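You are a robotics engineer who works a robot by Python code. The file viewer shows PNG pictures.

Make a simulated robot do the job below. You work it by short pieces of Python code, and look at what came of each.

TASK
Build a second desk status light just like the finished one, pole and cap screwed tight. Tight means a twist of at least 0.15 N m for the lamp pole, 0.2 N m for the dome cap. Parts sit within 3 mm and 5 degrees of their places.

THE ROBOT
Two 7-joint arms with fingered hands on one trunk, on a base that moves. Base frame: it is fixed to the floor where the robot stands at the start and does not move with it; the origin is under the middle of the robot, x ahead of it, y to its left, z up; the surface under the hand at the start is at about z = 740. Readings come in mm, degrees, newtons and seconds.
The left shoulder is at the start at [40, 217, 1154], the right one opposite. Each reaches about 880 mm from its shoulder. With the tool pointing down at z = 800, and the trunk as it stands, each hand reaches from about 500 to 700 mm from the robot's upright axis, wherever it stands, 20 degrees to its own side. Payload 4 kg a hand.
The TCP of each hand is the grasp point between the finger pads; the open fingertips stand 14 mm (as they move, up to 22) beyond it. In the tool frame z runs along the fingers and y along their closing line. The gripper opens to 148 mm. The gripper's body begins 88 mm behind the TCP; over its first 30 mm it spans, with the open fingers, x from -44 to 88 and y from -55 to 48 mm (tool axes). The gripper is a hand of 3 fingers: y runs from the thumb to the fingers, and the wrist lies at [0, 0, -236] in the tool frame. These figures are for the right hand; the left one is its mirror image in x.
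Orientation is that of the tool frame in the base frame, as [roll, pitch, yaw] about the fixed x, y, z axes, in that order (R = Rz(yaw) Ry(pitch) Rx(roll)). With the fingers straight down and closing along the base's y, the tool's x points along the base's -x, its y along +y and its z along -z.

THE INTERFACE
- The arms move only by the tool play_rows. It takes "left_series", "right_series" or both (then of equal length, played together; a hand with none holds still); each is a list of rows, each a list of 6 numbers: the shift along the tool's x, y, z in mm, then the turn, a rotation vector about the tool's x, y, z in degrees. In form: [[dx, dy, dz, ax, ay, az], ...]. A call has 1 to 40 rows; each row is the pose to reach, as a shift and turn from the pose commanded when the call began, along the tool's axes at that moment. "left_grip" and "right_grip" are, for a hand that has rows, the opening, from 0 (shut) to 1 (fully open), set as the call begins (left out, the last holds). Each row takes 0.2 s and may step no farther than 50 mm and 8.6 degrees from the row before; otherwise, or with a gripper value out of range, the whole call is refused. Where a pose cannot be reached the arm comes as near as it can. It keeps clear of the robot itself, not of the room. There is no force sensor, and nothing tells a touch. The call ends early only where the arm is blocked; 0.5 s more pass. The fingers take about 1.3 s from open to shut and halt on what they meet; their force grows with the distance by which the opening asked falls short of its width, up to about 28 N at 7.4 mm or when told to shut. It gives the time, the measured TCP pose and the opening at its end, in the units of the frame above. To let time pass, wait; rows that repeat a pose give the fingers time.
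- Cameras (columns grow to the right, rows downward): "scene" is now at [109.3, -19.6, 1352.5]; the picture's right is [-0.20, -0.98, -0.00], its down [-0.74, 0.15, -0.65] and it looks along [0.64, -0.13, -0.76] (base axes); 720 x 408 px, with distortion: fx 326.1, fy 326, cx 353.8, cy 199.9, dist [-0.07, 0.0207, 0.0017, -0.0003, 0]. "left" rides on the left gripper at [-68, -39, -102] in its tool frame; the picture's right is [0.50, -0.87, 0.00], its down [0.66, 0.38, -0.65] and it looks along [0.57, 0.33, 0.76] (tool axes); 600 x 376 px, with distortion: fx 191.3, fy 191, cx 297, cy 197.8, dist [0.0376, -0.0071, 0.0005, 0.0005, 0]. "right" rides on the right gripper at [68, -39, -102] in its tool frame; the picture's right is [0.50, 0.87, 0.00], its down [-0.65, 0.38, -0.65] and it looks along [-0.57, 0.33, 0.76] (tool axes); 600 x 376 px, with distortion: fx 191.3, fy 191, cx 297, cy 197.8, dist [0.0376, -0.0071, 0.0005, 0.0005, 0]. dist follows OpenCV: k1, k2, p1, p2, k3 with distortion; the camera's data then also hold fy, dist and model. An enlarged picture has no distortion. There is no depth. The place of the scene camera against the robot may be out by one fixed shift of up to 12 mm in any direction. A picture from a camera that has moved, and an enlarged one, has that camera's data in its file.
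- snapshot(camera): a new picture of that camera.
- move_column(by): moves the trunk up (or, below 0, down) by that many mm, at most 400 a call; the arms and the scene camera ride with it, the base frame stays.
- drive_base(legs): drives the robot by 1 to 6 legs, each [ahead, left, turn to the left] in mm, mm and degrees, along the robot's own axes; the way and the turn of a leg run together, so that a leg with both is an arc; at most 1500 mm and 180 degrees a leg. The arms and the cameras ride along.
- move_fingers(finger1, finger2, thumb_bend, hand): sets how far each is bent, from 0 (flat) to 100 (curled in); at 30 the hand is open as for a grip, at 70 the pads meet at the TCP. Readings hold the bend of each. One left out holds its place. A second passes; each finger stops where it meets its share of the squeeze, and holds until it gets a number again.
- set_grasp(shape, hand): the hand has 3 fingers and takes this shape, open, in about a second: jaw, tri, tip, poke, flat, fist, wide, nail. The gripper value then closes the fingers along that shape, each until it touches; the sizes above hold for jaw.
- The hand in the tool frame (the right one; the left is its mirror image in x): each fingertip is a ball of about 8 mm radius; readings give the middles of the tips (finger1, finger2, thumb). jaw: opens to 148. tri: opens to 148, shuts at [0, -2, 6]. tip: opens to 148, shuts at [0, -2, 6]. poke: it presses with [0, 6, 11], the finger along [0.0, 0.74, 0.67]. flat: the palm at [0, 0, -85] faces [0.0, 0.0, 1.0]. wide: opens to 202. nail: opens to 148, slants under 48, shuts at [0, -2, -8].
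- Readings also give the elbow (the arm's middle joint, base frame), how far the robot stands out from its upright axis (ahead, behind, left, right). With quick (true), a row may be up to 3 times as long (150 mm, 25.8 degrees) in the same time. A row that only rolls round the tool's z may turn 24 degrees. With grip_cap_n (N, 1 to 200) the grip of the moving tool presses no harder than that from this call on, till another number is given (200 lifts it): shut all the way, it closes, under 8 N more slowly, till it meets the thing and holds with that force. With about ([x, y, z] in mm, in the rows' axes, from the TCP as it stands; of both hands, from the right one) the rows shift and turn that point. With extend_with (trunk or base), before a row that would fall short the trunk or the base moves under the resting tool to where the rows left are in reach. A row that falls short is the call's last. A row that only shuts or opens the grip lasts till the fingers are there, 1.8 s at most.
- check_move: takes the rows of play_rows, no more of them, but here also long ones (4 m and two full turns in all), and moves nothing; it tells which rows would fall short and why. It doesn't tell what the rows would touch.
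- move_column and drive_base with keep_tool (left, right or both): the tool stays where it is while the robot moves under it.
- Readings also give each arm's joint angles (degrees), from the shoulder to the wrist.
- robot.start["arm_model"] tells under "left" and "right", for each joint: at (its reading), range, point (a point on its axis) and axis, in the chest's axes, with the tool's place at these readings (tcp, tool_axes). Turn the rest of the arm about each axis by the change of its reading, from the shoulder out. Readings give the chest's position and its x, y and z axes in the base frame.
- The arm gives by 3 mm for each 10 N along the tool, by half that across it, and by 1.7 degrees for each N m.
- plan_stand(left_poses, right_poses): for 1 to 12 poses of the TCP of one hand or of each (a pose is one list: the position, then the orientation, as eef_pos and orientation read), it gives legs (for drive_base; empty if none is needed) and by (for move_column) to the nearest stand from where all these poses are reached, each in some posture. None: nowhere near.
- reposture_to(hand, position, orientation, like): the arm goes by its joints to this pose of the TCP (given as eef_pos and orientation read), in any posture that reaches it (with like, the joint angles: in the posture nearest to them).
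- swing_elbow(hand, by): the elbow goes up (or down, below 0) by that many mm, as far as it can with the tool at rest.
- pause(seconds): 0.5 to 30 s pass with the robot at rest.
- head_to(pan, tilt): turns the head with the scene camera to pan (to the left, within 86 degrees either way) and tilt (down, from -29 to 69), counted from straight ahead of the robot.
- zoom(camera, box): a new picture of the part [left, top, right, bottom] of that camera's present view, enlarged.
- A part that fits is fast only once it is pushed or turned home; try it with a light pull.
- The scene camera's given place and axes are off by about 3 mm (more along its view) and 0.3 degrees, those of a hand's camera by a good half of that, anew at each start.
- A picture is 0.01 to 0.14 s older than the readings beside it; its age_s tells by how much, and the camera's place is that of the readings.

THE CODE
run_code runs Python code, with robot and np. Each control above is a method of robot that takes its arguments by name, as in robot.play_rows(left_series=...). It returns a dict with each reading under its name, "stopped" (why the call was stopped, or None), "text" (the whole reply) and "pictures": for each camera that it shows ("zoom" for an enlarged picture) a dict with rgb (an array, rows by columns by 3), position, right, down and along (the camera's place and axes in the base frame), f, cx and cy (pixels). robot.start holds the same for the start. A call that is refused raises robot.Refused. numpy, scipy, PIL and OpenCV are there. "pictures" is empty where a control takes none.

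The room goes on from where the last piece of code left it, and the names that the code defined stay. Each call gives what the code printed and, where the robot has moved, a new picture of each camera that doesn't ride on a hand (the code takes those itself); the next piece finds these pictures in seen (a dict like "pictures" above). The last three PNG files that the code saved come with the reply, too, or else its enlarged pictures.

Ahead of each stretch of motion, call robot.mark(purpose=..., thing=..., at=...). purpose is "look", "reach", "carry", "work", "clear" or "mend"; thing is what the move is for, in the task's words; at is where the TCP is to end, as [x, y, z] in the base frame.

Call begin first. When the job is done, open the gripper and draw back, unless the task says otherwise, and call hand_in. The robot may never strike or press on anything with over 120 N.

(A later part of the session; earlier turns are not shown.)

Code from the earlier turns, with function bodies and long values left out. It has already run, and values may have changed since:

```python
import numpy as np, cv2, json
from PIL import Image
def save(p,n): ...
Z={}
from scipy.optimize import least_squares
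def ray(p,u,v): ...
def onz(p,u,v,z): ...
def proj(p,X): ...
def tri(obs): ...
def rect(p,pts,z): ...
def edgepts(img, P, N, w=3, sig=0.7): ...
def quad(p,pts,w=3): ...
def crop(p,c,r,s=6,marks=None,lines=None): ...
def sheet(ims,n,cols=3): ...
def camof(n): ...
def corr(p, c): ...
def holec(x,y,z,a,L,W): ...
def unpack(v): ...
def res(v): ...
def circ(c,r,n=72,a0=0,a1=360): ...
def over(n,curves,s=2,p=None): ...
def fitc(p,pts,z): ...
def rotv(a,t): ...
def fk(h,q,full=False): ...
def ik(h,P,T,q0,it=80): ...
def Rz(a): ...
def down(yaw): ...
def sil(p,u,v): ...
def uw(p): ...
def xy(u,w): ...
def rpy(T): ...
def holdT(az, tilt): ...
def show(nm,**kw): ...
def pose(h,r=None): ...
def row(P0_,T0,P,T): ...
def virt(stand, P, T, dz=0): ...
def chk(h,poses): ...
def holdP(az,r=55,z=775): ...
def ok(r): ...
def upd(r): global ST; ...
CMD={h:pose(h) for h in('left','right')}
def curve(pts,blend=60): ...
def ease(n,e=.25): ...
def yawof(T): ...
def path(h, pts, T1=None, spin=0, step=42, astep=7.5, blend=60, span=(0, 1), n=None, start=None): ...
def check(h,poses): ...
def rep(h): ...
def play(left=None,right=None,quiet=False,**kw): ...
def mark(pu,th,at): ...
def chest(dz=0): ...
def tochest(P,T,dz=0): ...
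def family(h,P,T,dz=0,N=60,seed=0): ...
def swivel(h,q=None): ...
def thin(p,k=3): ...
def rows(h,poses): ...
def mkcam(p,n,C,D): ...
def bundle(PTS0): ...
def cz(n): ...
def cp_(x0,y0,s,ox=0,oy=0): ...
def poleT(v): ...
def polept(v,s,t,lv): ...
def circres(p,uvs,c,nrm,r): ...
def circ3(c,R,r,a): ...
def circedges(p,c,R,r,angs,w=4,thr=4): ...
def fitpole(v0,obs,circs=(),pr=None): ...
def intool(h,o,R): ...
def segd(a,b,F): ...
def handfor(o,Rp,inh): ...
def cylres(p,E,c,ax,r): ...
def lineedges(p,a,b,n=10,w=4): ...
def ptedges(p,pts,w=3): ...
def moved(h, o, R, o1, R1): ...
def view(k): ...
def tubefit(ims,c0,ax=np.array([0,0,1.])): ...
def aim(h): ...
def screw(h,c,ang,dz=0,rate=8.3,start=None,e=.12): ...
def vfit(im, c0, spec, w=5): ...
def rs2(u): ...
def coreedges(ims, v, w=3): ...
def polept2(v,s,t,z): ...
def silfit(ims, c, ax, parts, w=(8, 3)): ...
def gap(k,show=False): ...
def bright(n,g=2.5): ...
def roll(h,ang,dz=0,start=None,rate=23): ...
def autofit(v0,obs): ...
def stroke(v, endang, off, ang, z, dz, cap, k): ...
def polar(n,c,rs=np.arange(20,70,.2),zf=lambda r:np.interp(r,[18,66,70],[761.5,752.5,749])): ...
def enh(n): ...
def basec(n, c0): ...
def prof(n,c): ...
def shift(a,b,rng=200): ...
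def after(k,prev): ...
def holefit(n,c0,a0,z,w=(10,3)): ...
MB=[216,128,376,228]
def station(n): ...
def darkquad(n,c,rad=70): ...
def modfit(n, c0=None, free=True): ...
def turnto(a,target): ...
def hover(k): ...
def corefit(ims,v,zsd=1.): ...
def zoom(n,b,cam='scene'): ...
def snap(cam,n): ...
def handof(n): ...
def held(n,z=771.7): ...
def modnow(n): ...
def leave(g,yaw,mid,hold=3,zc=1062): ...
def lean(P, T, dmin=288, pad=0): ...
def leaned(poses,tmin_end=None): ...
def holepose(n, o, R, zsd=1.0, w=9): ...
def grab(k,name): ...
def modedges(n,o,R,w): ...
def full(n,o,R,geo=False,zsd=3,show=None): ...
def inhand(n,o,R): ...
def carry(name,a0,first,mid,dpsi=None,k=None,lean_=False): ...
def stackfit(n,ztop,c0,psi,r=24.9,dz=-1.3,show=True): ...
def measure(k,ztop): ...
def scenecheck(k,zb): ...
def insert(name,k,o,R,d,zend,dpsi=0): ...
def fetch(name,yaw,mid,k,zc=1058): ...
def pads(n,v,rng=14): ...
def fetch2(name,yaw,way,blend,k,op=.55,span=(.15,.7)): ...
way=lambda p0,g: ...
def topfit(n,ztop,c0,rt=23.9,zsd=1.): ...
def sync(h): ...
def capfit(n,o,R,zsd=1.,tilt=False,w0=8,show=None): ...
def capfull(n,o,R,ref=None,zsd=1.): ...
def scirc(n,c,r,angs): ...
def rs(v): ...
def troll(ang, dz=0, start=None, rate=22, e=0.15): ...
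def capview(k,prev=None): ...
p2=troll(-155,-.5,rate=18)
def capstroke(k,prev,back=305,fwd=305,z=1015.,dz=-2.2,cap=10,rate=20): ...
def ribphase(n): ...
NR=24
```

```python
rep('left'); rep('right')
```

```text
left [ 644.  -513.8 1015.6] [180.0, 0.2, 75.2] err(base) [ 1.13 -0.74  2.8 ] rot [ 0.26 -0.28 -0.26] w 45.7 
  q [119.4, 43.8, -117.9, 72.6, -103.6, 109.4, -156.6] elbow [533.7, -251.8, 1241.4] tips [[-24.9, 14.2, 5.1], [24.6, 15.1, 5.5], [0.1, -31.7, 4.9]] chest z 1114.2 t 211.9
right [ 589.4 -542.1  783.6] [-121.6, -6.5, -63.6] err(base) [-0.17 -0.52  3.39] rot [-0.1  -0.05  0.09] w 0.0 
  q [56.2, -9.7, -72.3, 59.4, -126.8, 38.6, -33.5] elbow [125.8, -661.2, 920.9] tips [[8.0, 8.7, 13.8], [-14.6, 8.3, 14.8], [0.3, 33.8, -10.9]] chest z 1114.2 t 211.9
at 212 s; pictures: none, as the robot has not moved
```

```python
NR=21
capstroke('l','k',back=305,fwd=200,z=1014.3,dz=-1.8,cap=12,rate=20)
rep('right')
```

```text
every row is in reach
["left joints allow a turn about the tool's z of: [320.0, -50.0]"]
left [ 643.1 -513.9 1016.6] [180.0, -0.2, 20.0] err(base) [ 0.23 -0.84  2.3 ] rot [ 0.08 -0.05 -0.06] w 68.2 
  q [103.4, 46.3, -87.1, 72.6, -133.4, 132.1, 138.6] elbow [550.6, -256.5, 1181.3] tips [[-36.4, 20.7, 5.9], [35.7, 20.7, 6.4], [0.4, -42.3, 5.1]] chest z 1115.1 t 216.7
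["left joints allow a turn about the tool's z of: [320.0, -50.0]"]
left [ 643.1 -513.6 1016.1] [-180.0, -0.3, 20.2] err(base) [ 0.23 -0.54  1.8 ] rot [ 0.08  0.05 -0.26] w 43.6 
  q [103.4, 46.3, -87.1, 72.8, -133.5, 132.1, 138.8] elbow [550.6, -256.5, 1181.3] tips [[-25.4, 15.1, 4.7], [25.8, 15.6, 6.2], [-0.2, -29.2, 6.4]] chest z 1115.1 t 218.5
["left joints allow a turn about the tool's z of: [120.0, -250.0]"]
left [ 642.  -514.  1015.3] [-179.7, 0.0, -179.9] err(base) [-0.87 -0.94  2.8 ] rot [ 0.31  0.27 -0.16] w 43.9 
  q [115.7, 45.0, -110.7, 72.7, -110.1, 114.2, -52.8] elbow [542.6, -251.8, 1228.0] tips [[-25.4, 15.1, 4.7], [24.7, 14.5, 6.5], [-0.2, -29.2, 6.4]] chest z 1115.1 t 221.6
base [ 646.02 -507.77] turned (np.float64(0.0), np.float64(0.79), np.float64(-6.25), np.float64(0.34))
right [ 588.6 -542.3  785.1] [-121.6, -6.4, -63.5] err(base) [-0.97 -0.72  4.89] rot [-0.09 -0.19  0.12] w 0.0 
  q [56.1, -9.8, -72.4, 59.2, -126.6, 38.5, -33.7] elbow [125.3, -663.9, 923.7] tips [[8.0, 8.7, 13.8], [-15.2, 8.6, 13.8], [0.3, 33.8, -10.9]] chest z 1115.1 t 221.6
at 222 s; pictures: scene, cap_l.png, pre_l.png
```

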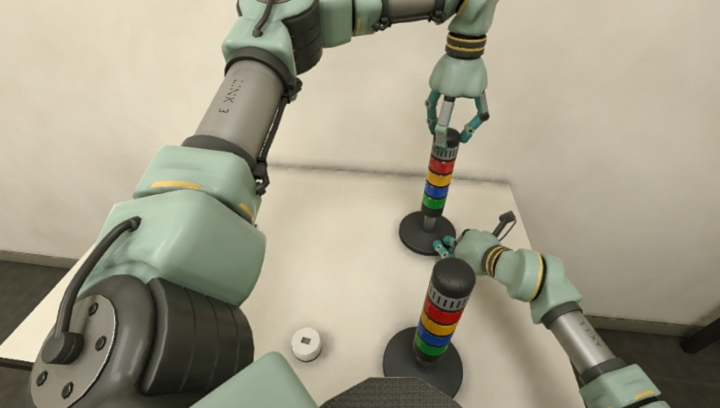

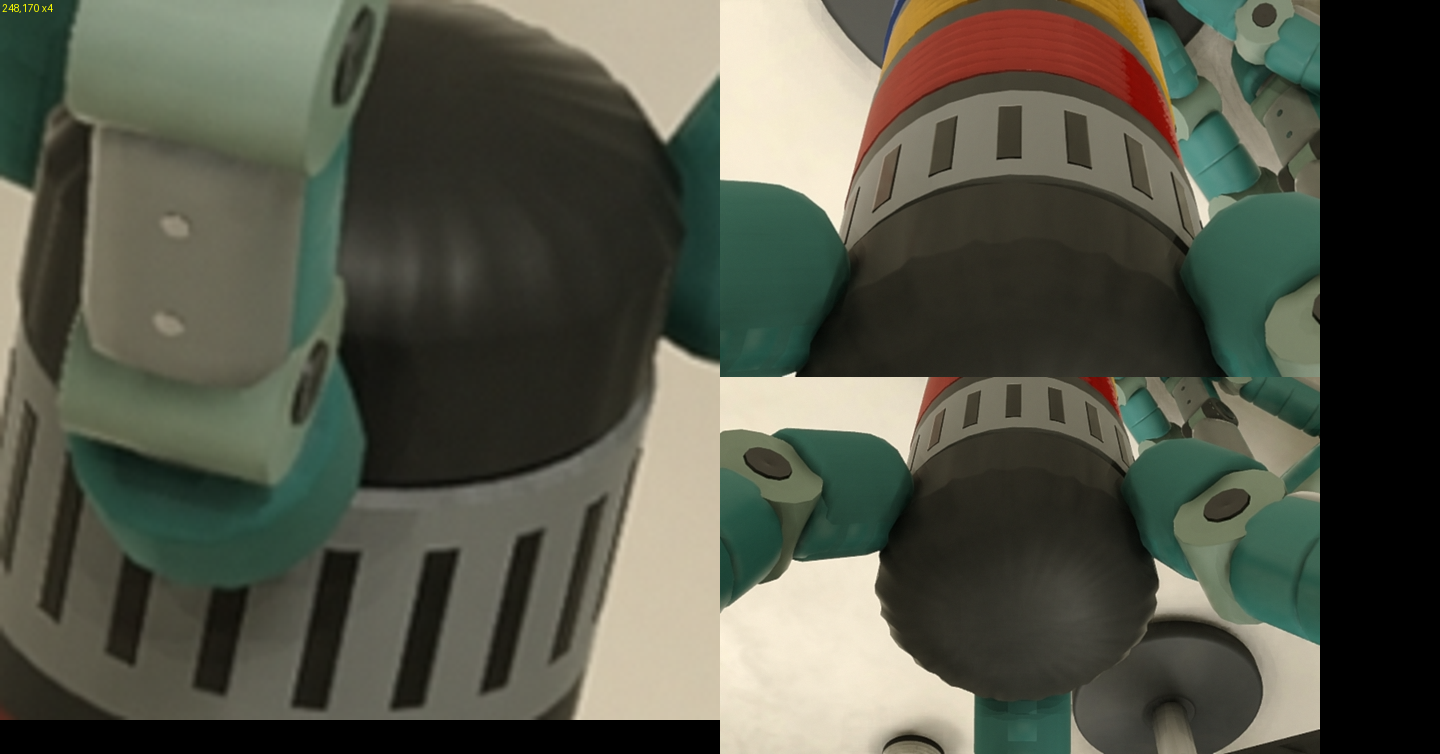

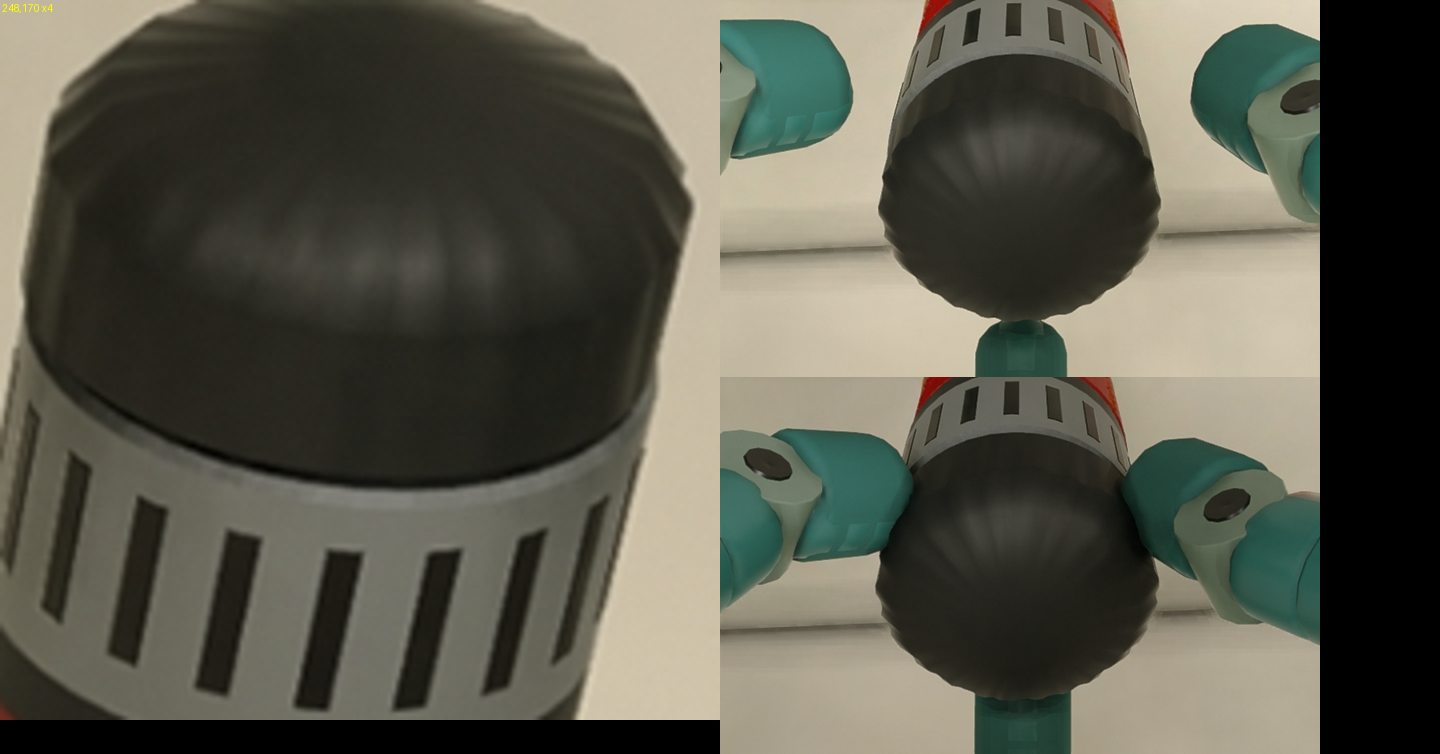

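```python
for n in ('Llv','Llm'): print(n,ribphase(n))
mark('work','dome cap',CMD['left'][0])
play(left=troll(-112,-0.3,rate=16)); capview('m','l'); print(ribphase('Lmm'))
```

```text
Llv (21, np.float64(6.1), np.float64(0.134))
Llm (21, np.float64(5.6), np.float64(0.112))
["left joints allow a turn about the tool's z of: [10.0, -360.0]"]
left [ 641.9 -511.6 1014.3] [180.0, 0.1, 68.2] err(base) [-0.97  1.46  2.1 ] rot [ 0.25 -0.21 -0.26] w 43.9 
  q [119.6, 43.9, -118.4, 72.9, -103.1, 108.9, -163.3] elbow [533.8, -251.0, 1244.3] tips [[-25.4, 15.1, 4.7], [26.3, 15.2, 6.3], [-0.4, -27.7, 4.7]] chest z 1115.1 t 223.8
base [ 645.97 -507.79] turned (np.float64(0.0), np.float64(0.79), np.float64(6.5), np.float64(0.36))
(21, np.float64(5.7), np.float64(0.106))
at 224 s; pictures: scene, cap_m.png
```

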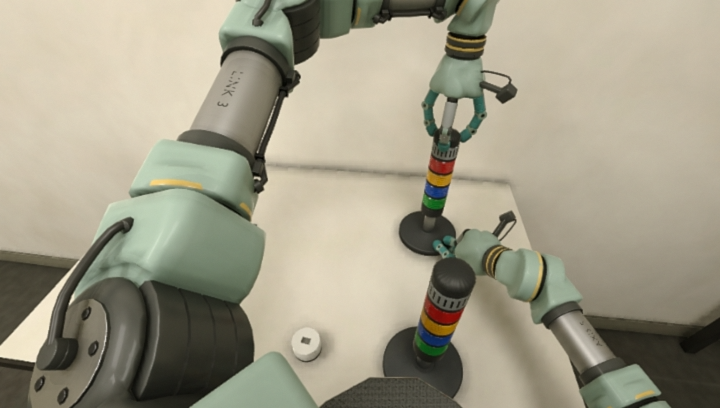

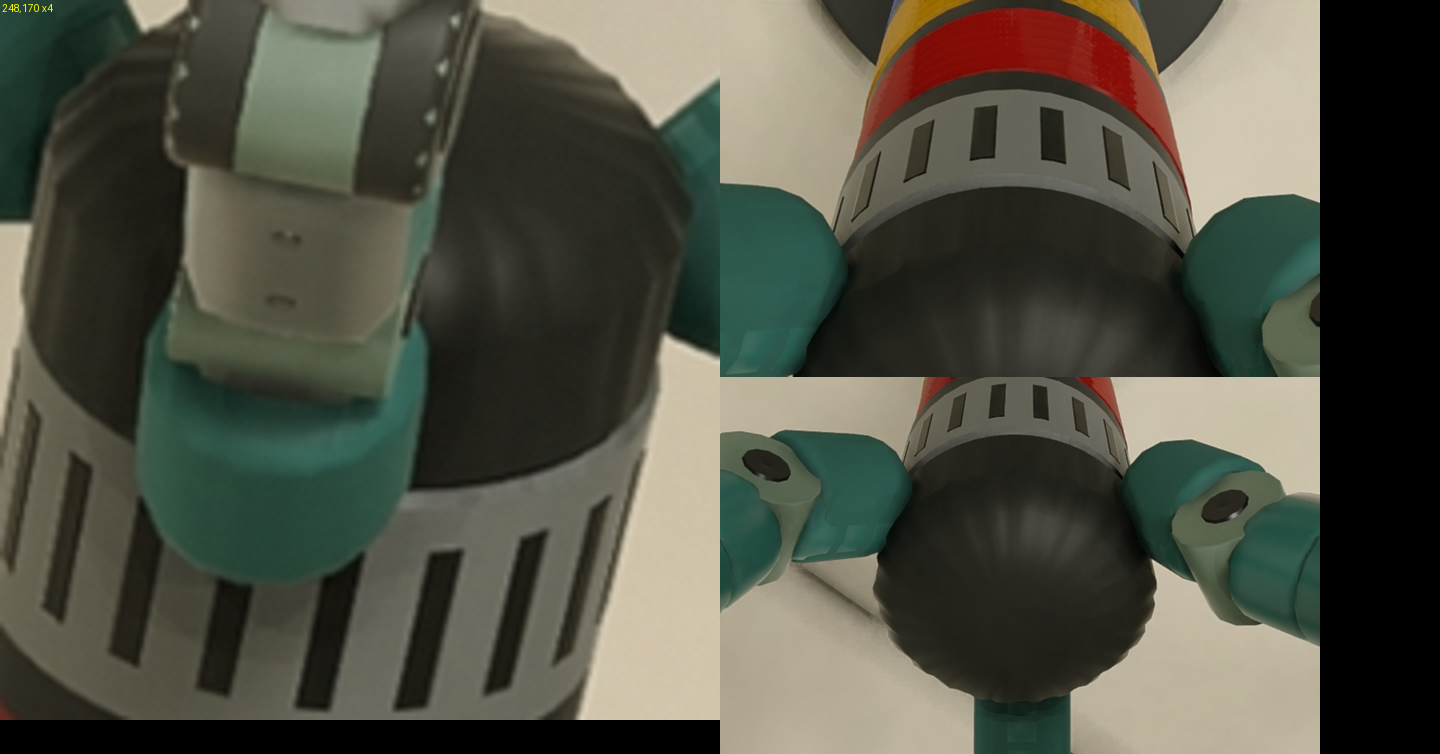

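```python
capstroke('n','m',back=305,fwd=170,z=1013.8,dz=-1.6,cap=12,rate=18)
for n in ('Lnv','Lnm'): print(n,ribphase(n))
rep('right')
```

```text
every row is in reach
["left joints allow a turn about the tool's z of: [310.0, -60.0]"]
left [ 641.3 -513.  1015.5] [-180.0, 0.0, 12.9] err(base) [-1.57  0.06  1.7 ] rot [ 0.05 -0.26  0.04] w 67.5 
  q [103.7, 46.4, -88.1, 73.0, -131.9, 130.8, 132.5] elbow [550.1, -256.9, 1181.3] tips [[-36.2, 20.6, 5.9], [37.1, 20.1, 5.9], [-0.2, -42.0, 6.0]] chest z 1115.9 t 228.7
["left joints allow a turn about the tool's z of: [310.0, -60.0]"]
left [ 641.6 -513.3 1015.5] [-180.0, 0.1, 13.2] err(base) [-1.27 -0.24  1.7 ] rot [ 0.05 -0.36 -0.26] w 44.5 
  q [103.7, 46.3, -88.1, 72.8, -132.0, 130.8, 132.6] elbow [550.1, -256.9, 1181.3] tips [[-25.9, 14.4, 6.7], [26.8, 14.9, 5.8], [0.1, -31.1, 5.8]] chest z 1115.9 t 230.2
["left joints allow a turn about the tool's z of: [140.0, -220.0]"]
left [ 643.5 -513.2 1015.5] [179.9, 0.0, -156.8] err(base) [ 0.63 -0.14  3.3 ] rot [-0.2   0.25 -0.26] w 43.8 
  q [114.5, 45.3, -108.8, 72.8, -112.0, 115.5, -30.2] elbow [539.1, -253.2, 1225.8] tips [[-25.9, 14.4, 6.7], [23.3, 14.8, 5.1], [-0.3, -30.1, 6.2]] chest z 1115.9 t 233.0
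base [ 645.93 -507.83] turned (np.float64(-0.25), np.float64(0.78), np.float64(-6.75), np.float64(0.4))
Lnv (20, np.float64(1.5), np.float64(0.107))
Lnm (21, np.float64(1.5), np.float64(0.136))
right [ 588.8 -541.9  784.9] [-121.6, -6.4, -63.5] err(base) [-0.77 -0.32  4.69] rot [-0.09 -0.19  0.12] w 0.0 
  q [55.9, -9.9, -72.4, 58.9, -126.3, 38.2, -34.0] elbow [126.9, -661.0, 928.6] tips [[8.0, 8.7, 13.8], [-14.4, 7.7, 15.1], [0.3, 33.8, -10.9]] chest z 1115.9 t 233.0
at 233 s; pictures: scene, cap_n.png, pre_n.png
```

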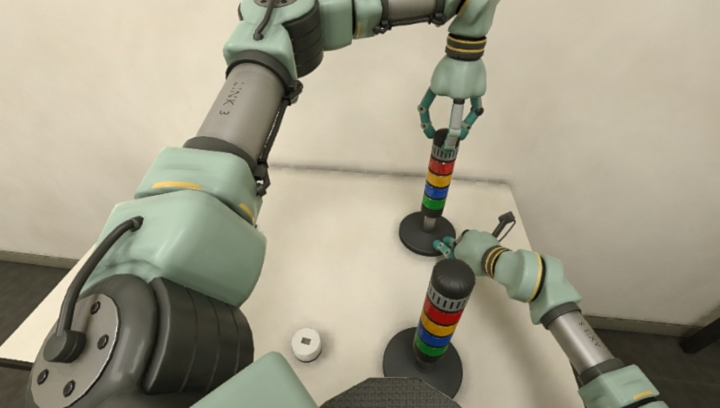

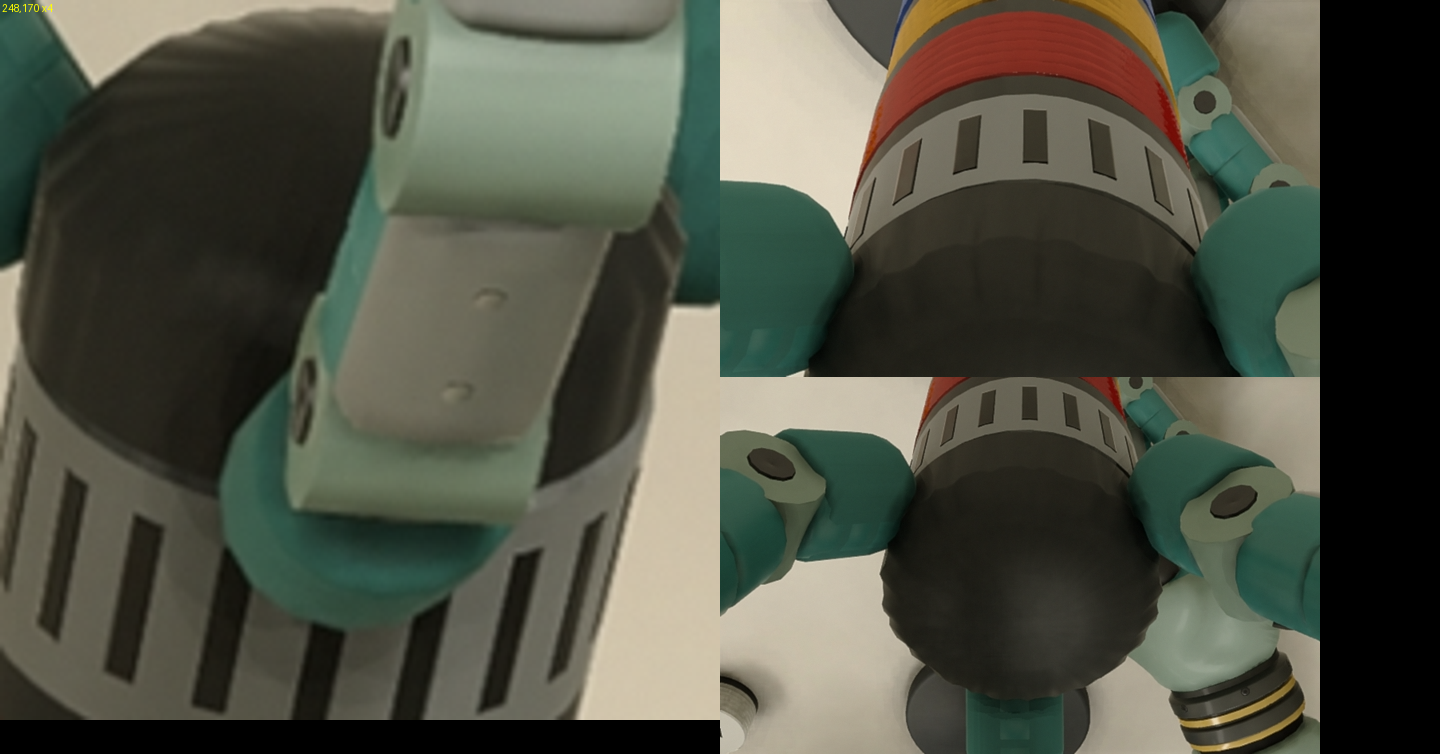

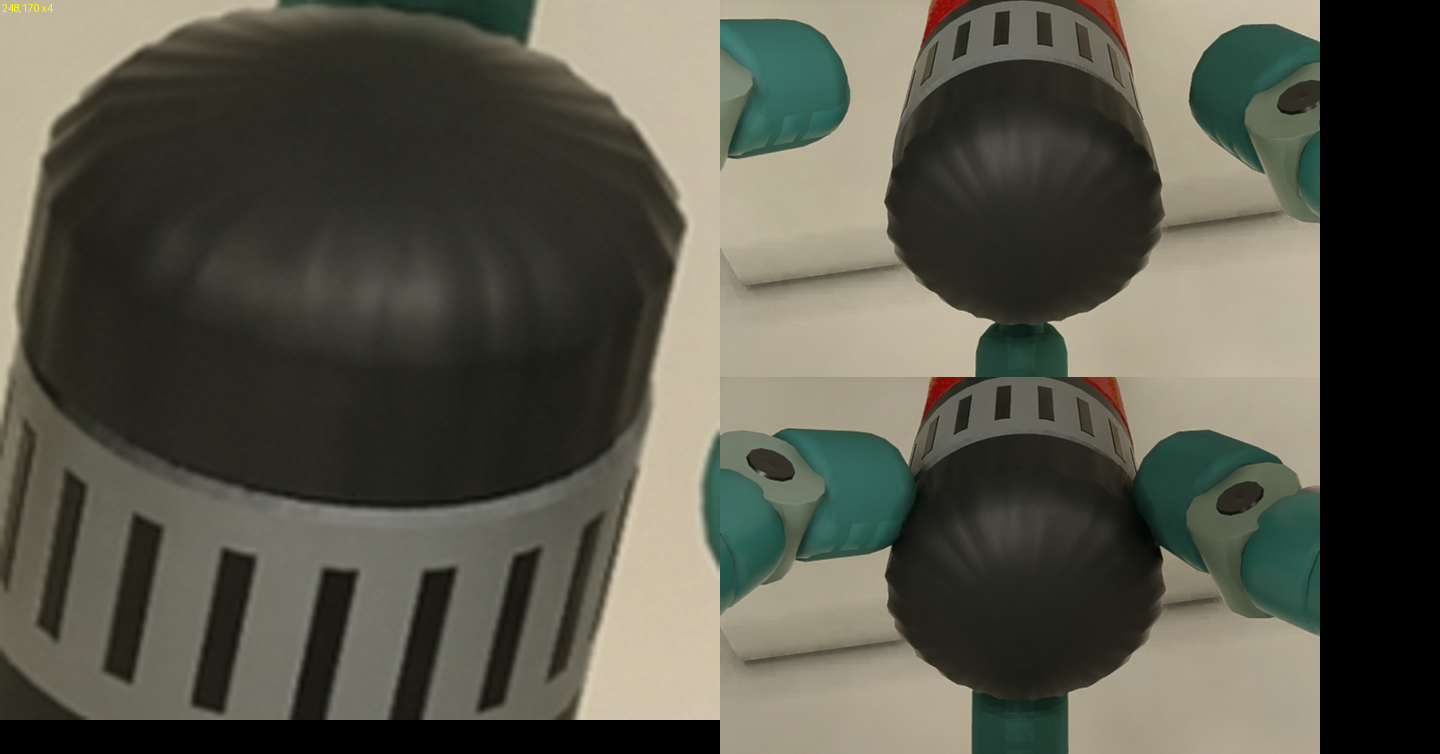

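```python
mark('work','dome cap',CMD['left'][0])
play(left=troll(-75,-0.1,rate=12)); capview('o','n'); print(ribphase('Lom'))
```

```text
["left joints allow a turn about the tool's z of: [70.0, -300.0]"]
left [ 643.5 -513.5 1015.3] [-179.7, 0.3, 128.2] err(base) [ 0.63 -0.44  3.2 ] rot [ 0.52 -0.14 -0.26] w 43.8 
  q [117.5, 44.7, -114.5, 73.0, -106.4, 111.0, -103.7] elbow [537.5, -250.8, 1234.8] tips [[-24.2, 14.5, 5.8], [24.6, 14.9, 5.8], [-0.3, -30.1, 6.2]] chest z 1115.9 t 235.1
base [ 645.18 -508.27] turned (np.float64(0.25), np.float64(0.75), np.float64(48.5), np.float64(0.35))
(21, np.float64(1.5), np.float64(0.126))
at 235 s; pictures: scene, cap_o.png
```

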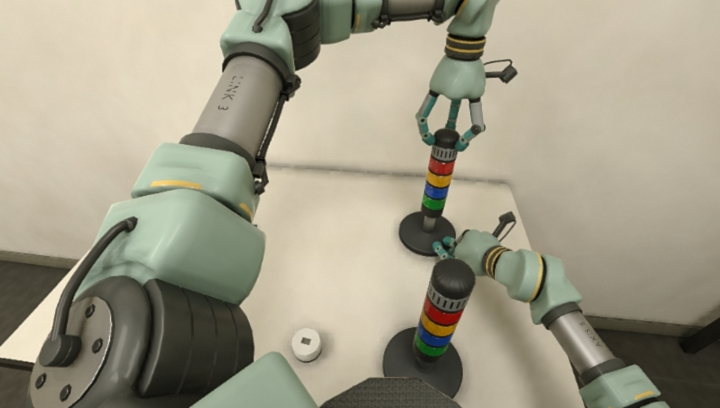

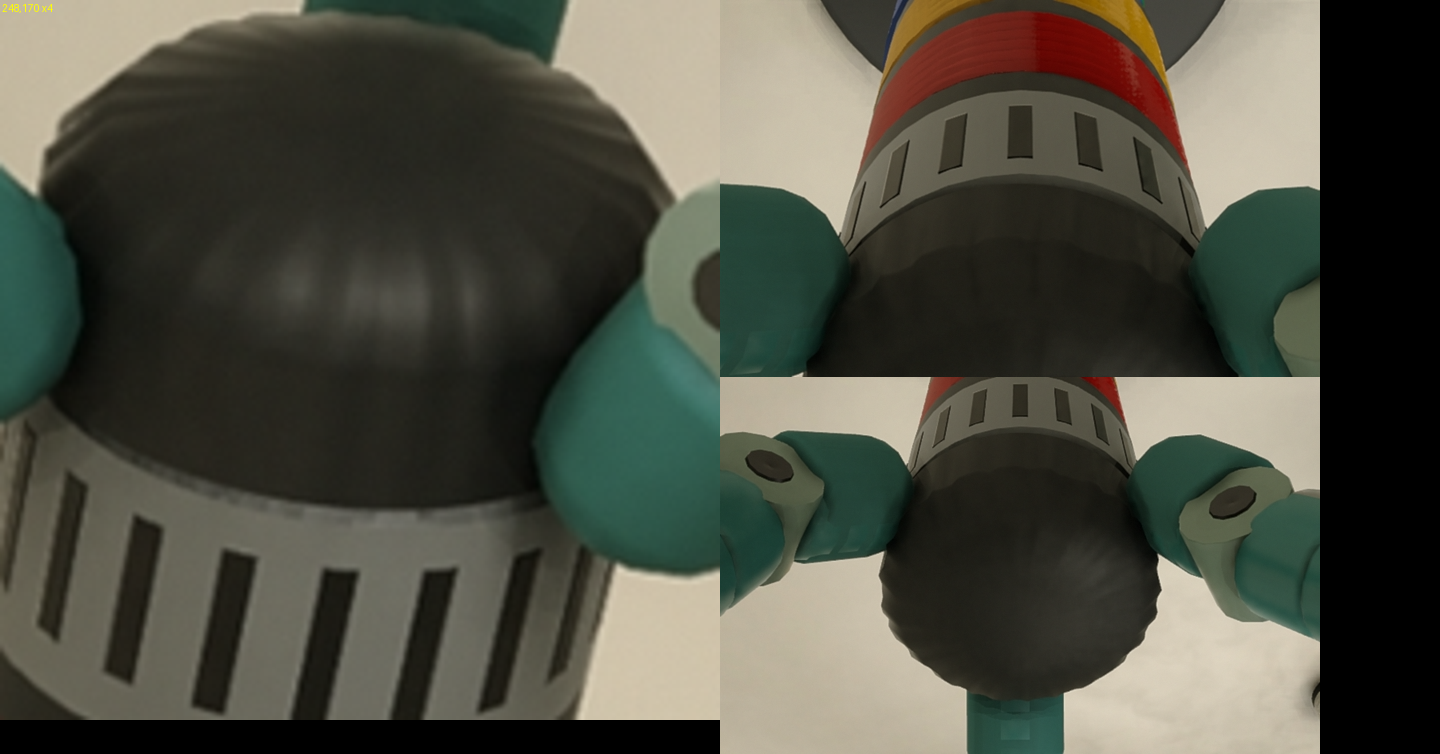

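```python
play(left=troll(-60,-0.1,rate=12)); capview('p','o'); print(ribphase('Lpm'))
```

```text
["left joints allow a turn about the tool's z of: [10.0, -360.0]"]
left [ 643.8 -512.5 1014.5] [179.8, 0.2, 68.2] err(base) [0.93 0.56 2.5 ] rot [ 0.05 -0.31 -0.26] w 44.8 
  q [119.3, 44.0, -118.3, 73.1, -103.1, 108.4, -163.0] elbow [534.4, -251.2, 1243.0] tips [[-25.5, 15.5, 4.7], [24.6, 14.9, 5.8], [-0.3, -30.1, 6.2]] chest z 1115.9 t 236.9
base [ 645.52 -509.53] turned (np.float64(0.0), np.float64(0.71), np.float64(-6.5), np.float64(0.39))
(21, np.float64(1.7), np.float64(0.136))
at 237 s; pictures: scene, cap_p.png
```

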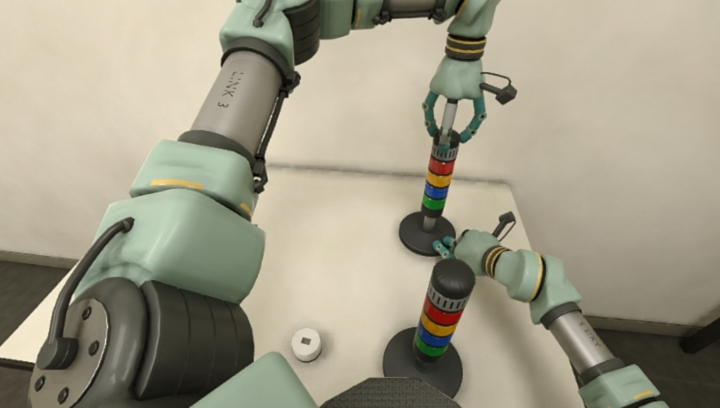

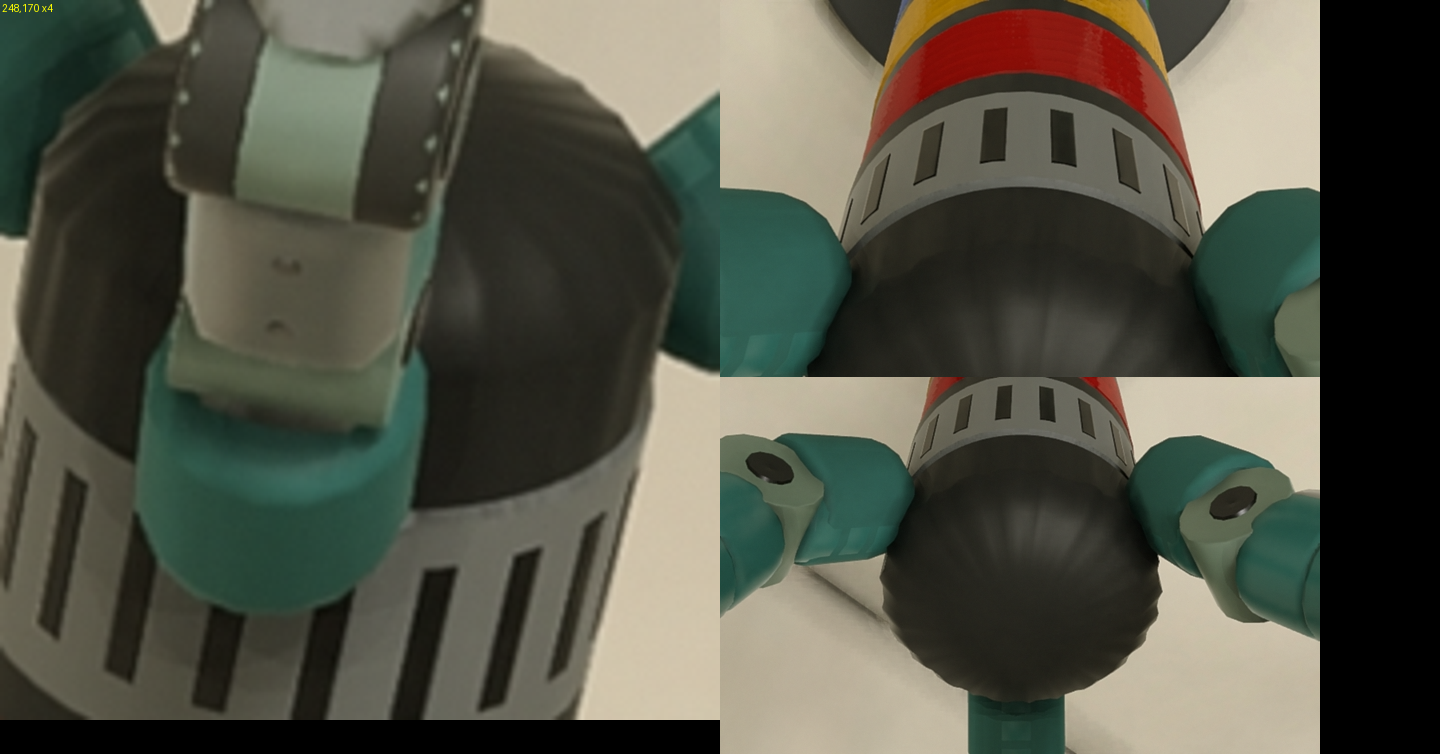

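```python
capstroke('q','p',back=305,fwd=130,z=1013.4,dz=-1.4,cap=12,rate=16)
for n in ('Lqv','Lqm'): print(n,ribphase(n))
rep('right')
```

```text
every row is in reach
["left joints allow a turn about the tool's z of: [310.0, -60.0]"]
left [ 643.7 -512.5 1014.7] [-179.9, 0.0, 13.2] err(base) [0.83 0.56 1.3 ] rot [ 0.15 -0.26 -0.26] w 66.9 
  q [104.3, 46.3, -89.1, 72.6, -131.1, 130.3, 132.9] elbow [550.2, -254.4, 1183.8] tips [[-36.3, 21.0, 5.7], [36.0, 21.0, 6.4], [0.5, -42.6, 6.3]] chest z 1114.5 t 241.7
["left joints allow a turn about the tool's z of: [310.0, -60.0]"]
left [ 643.8 -512.3 1014.5] [-179.9, -0.1, 13.3] err(base) [0.93 0.76 1.1 ] rot [ 0.15 -0.16 -0.36] w 43.2 
  q [104.3, 46.3, -89.1, 72.7, -131.1, 130.3, 132.9] elbow [550.2, -254.4, 1183.8] tips [[-25.8, 14.8, 6.2], [25.7, 16.0, 5.7], [0.7, -28.7, 5.6]] chest z 1114.5 t 243.2
["left joints allow a turn about the tool's z of: [180.0, -180.0]"]
left [ 643.7 -512.7 1013.9] [-179.9, -0.1, -116.6] err(base) [0.83 0.36 1.9 ] rot [-0.13  0.23 -0.46] w 42.6 
  q [112.8, 45.7, -105.2, 72.8, -115.2, 117.8, 9.2] elbow [540.8, -250.8, 1215.7] tips [[-24.9, 13.6, 4.9], [25.7, 16.0, 5.7], [0.7, -28.7, 5.6]] chest z 1114.5 t 245.8
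base [ 645.51 -509.4 ] turned (np.float64(0.0), np.float64(0.74), np.float64(6.25), np.float64(0.4))
Lqv (18, np.float64(-5.0), np.float64(0.101))
Lqm (17, np.float64(-4.6), np.float64(0.081))
right [ 589.  -541.8  785.1] [-121.6, -6.4, -63.6] err(base) [-0.57 -0.22  4.89] rot [-0.1  -0.1   0.17] w 0.0 
  q [56.1, -9.9, -72.3, 59.3, -126.7, 38.4, -33.6] elbow [127.3, -660.3, 922.5] tips [[8.0, 8.7, 13.8], [-15.9, 7.9, 13.9], [0.3, 33.8, -10.9]] chest z 1114.5 t 245.8
at 246 s; pictures: scene, cap_q.png, pre_q.png
```

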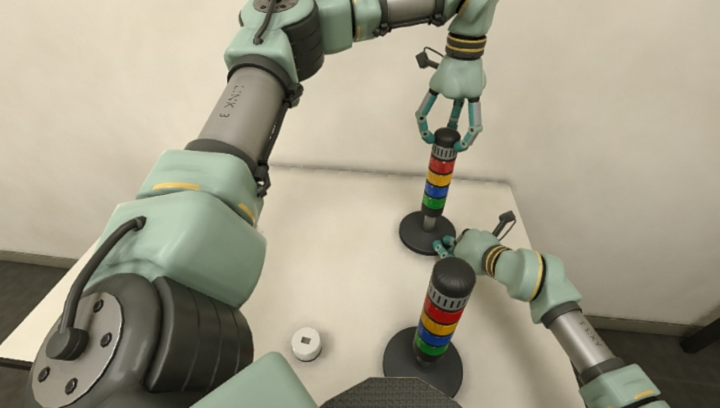

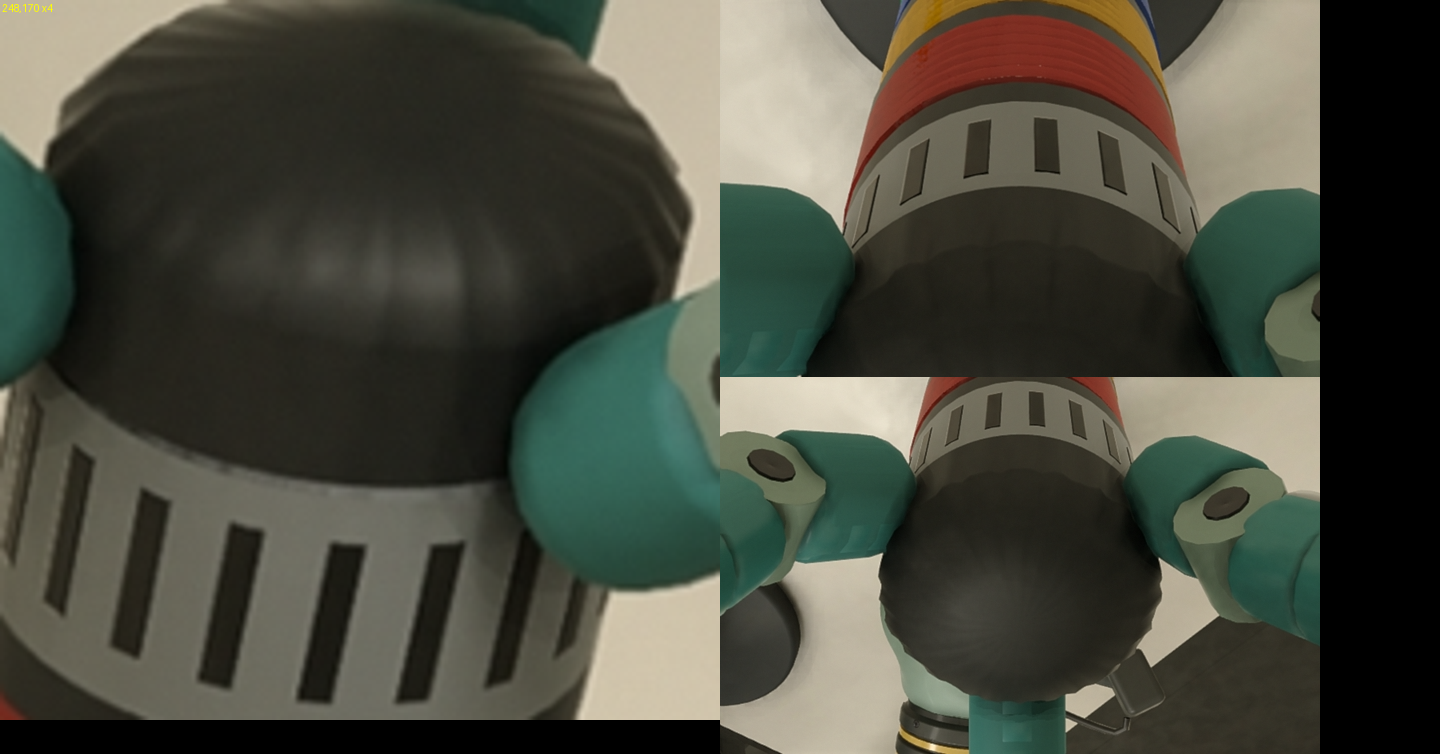

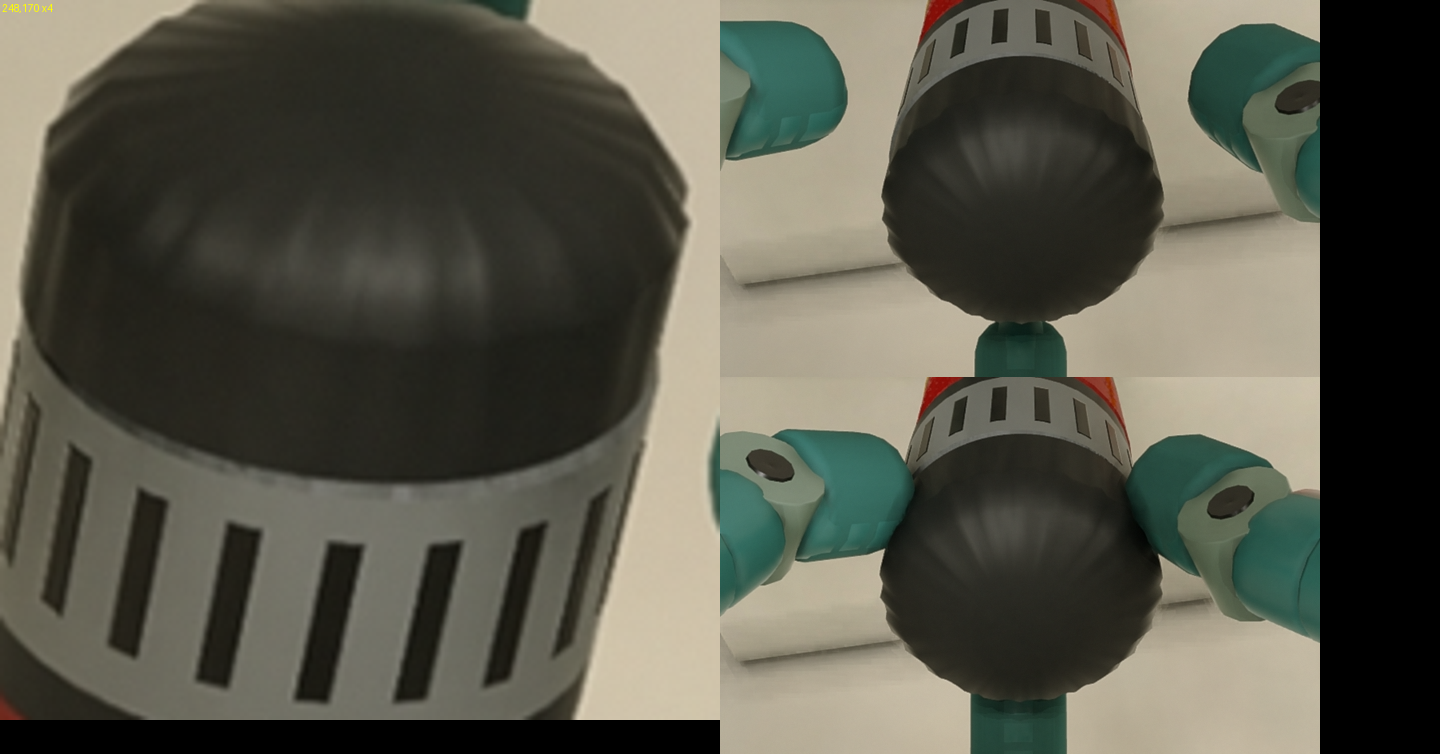

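```python
play(left=troll(-60,-0.1,rate=10)); capview('r','q'); print(ribphase('Lrm'))
```

```text
["left joints allow a turn about the tool's z of: [120.0, -240.0]"]
left [ 643.7 -512.6 1013.9] [-179.7, 0.1, -176.3] err(base) [0.83 0.46 2.  ] rot [ 0.29  0.17 -0.76] w 42.1 
  q [115.6, 45.3, -110.6, 73.1, -110.1, 113.8, -49.0] elbow [539.8, -248.3, 1225.8] tips [[-25.0, 14.7, 4.8], [26.4, 14.7, 5.4], [0.7, -28.7, 5.6]] chest z 1114.5 t 247.8
base [ 645.53 -509.63] turned (np.float64(0.0), np.float64(0.78), np.float64(-6.5), np.float64(0.38))
(21, np.float64(-4.3), np.float64(0.083))
at 248 s; pictures: scene, cap_r.png
```

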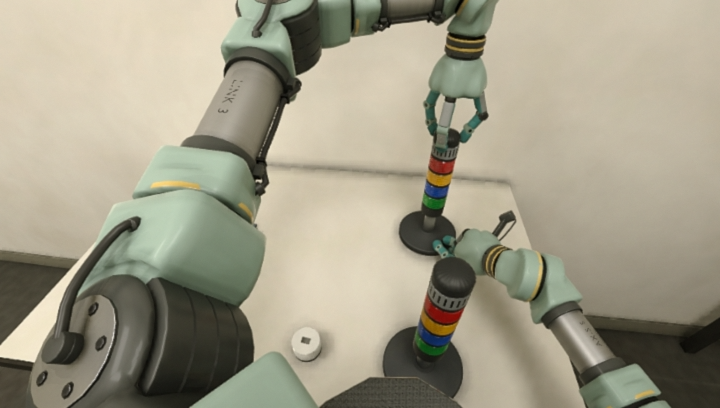

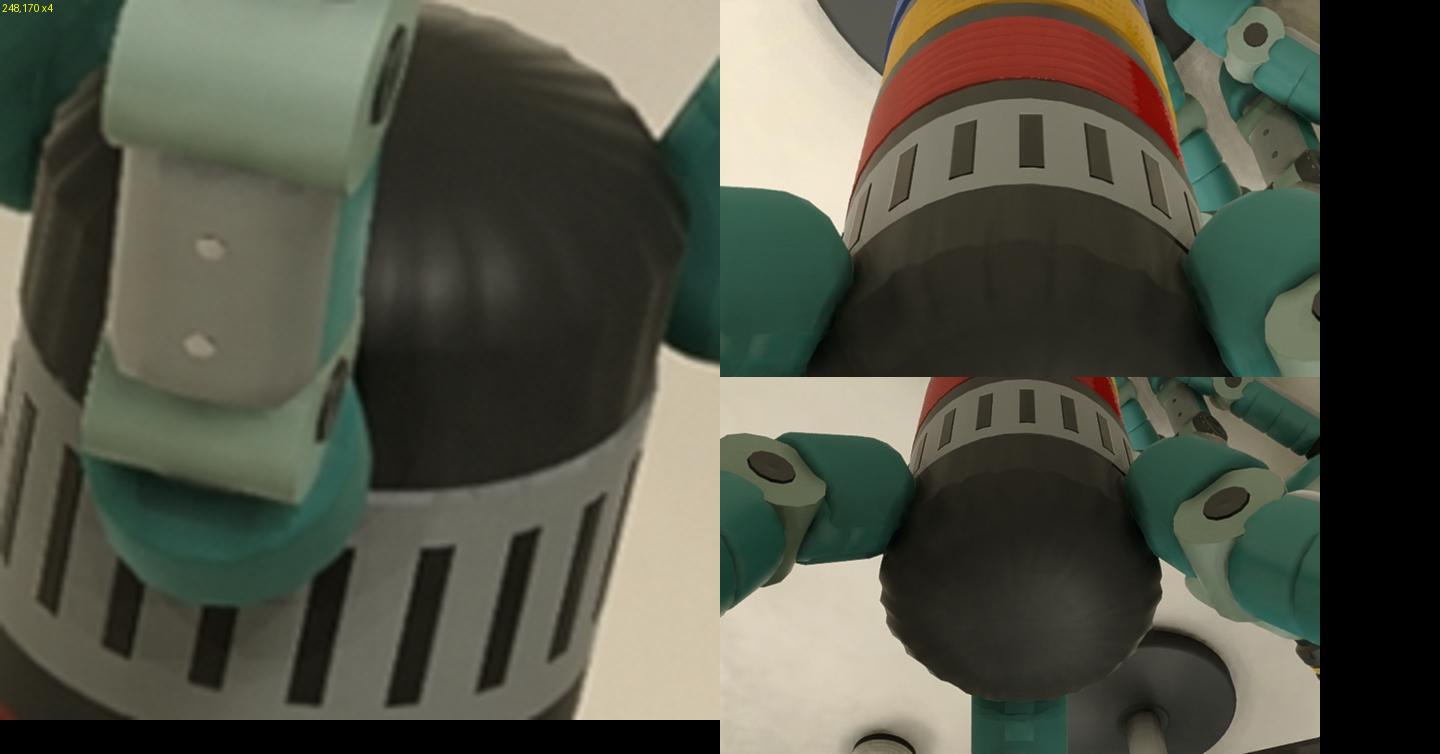

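```python
play(left=troll(-10,0,rate=4)); capview('s','r'); print(ribphase('Lsm')); rep('right')
```

```text
["left joints allow a turn about the tool's z of: [110.0, -250.0]"]
left [ 643.9 -512.8 1013.8] [-179.8, 0.0, 173.5] err(base) [1.03 0.26 1.9 ] rot [ 0.24  0.26 -0.56] w 42.1 
  q [116.1, 45.0, -111.5, 72.8, -109.3, 113.3, -59.2] elbow [538.4, -246.8, 1227.9] tips [[-25.0, 14.7, 4.8], [26.4, 14.7, 5.4], [0.7, -28.7, 5.6]] chest z 1114.5 t 248.9
base [ 645.21 -509.7 ] turned (np.float64(0.0), np.float64(0.77), np.float64(6.25), np.float64(0.33))
(21, np.float64(-4.0), np.float64(0.087))
right [ 588.8 -542.4  785.5] [-121.6, -6.4, -63.6] err(base) [-0.77 -0.82  5.29] rot [-0.1  -0.1   0.17] w 0.0 
  q [56.1, -9.8, -72.3, 59.4, -126.7, 38.5, -33.6] elbow [125.1, -660.2, 924.5] tips [[8.0, 8.7, 13.8], [-15.1, 8.6, 14.5], [0.3, 33.8, -10.9]] chest z 1114.5 t 248.9
at 249 s; pictures: scene, cap_s.png
```

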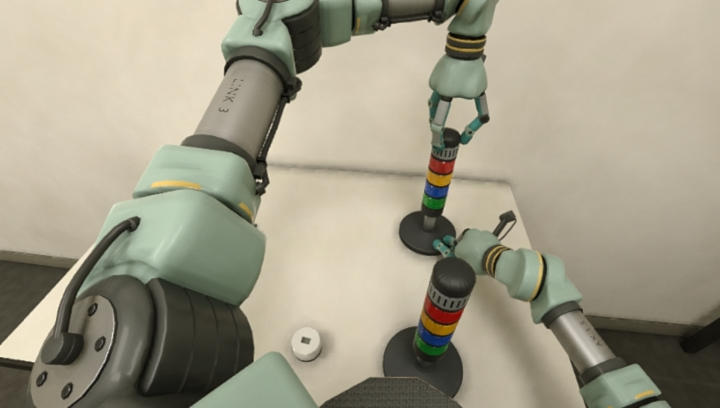

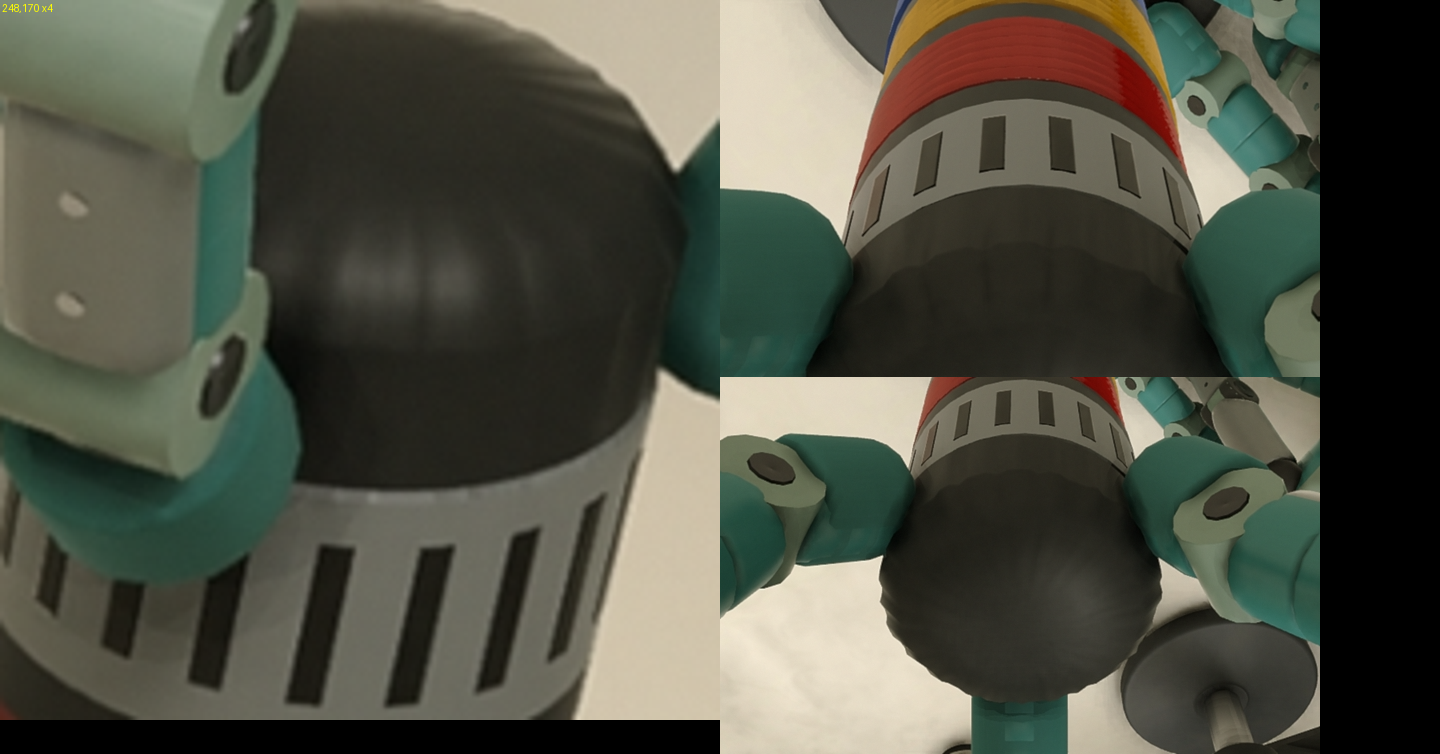

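```python
play(left=troll(-25,0,rate=6)); capview('t','s'); print(ribphase('Ltm'))
```

```text
["left joints allow a turn about the tool's z of: [90.0, -280.0]"]
left [ 643.9 -512.9 1013.8] [-179.7, 0.0, 148.4] err(base) [1.03 0.16 1.9 ] rot [ 0.45  0.22 -0.46] w 42.1 
  q [117.0, 44.8, -113.3, 72.9, -107.5, 111.9, -83.8] elbow [537.2, -251.4, 1232.1] tips [[-25.0, 14.7, 4.8], [26.4, 14.7, 5.4], [0.7, -28.7, 5.6]] chest z 1114.5 t 250.6
base [ 645.39 -509.58] turned (np.float64(0.0), np.float64(0.83), np.float64(26.0), np.float64(0.3))
(21, np.float64(-3.1), np.float64(0.098))
at 251 s; pictures: scene, cap_t.png
```

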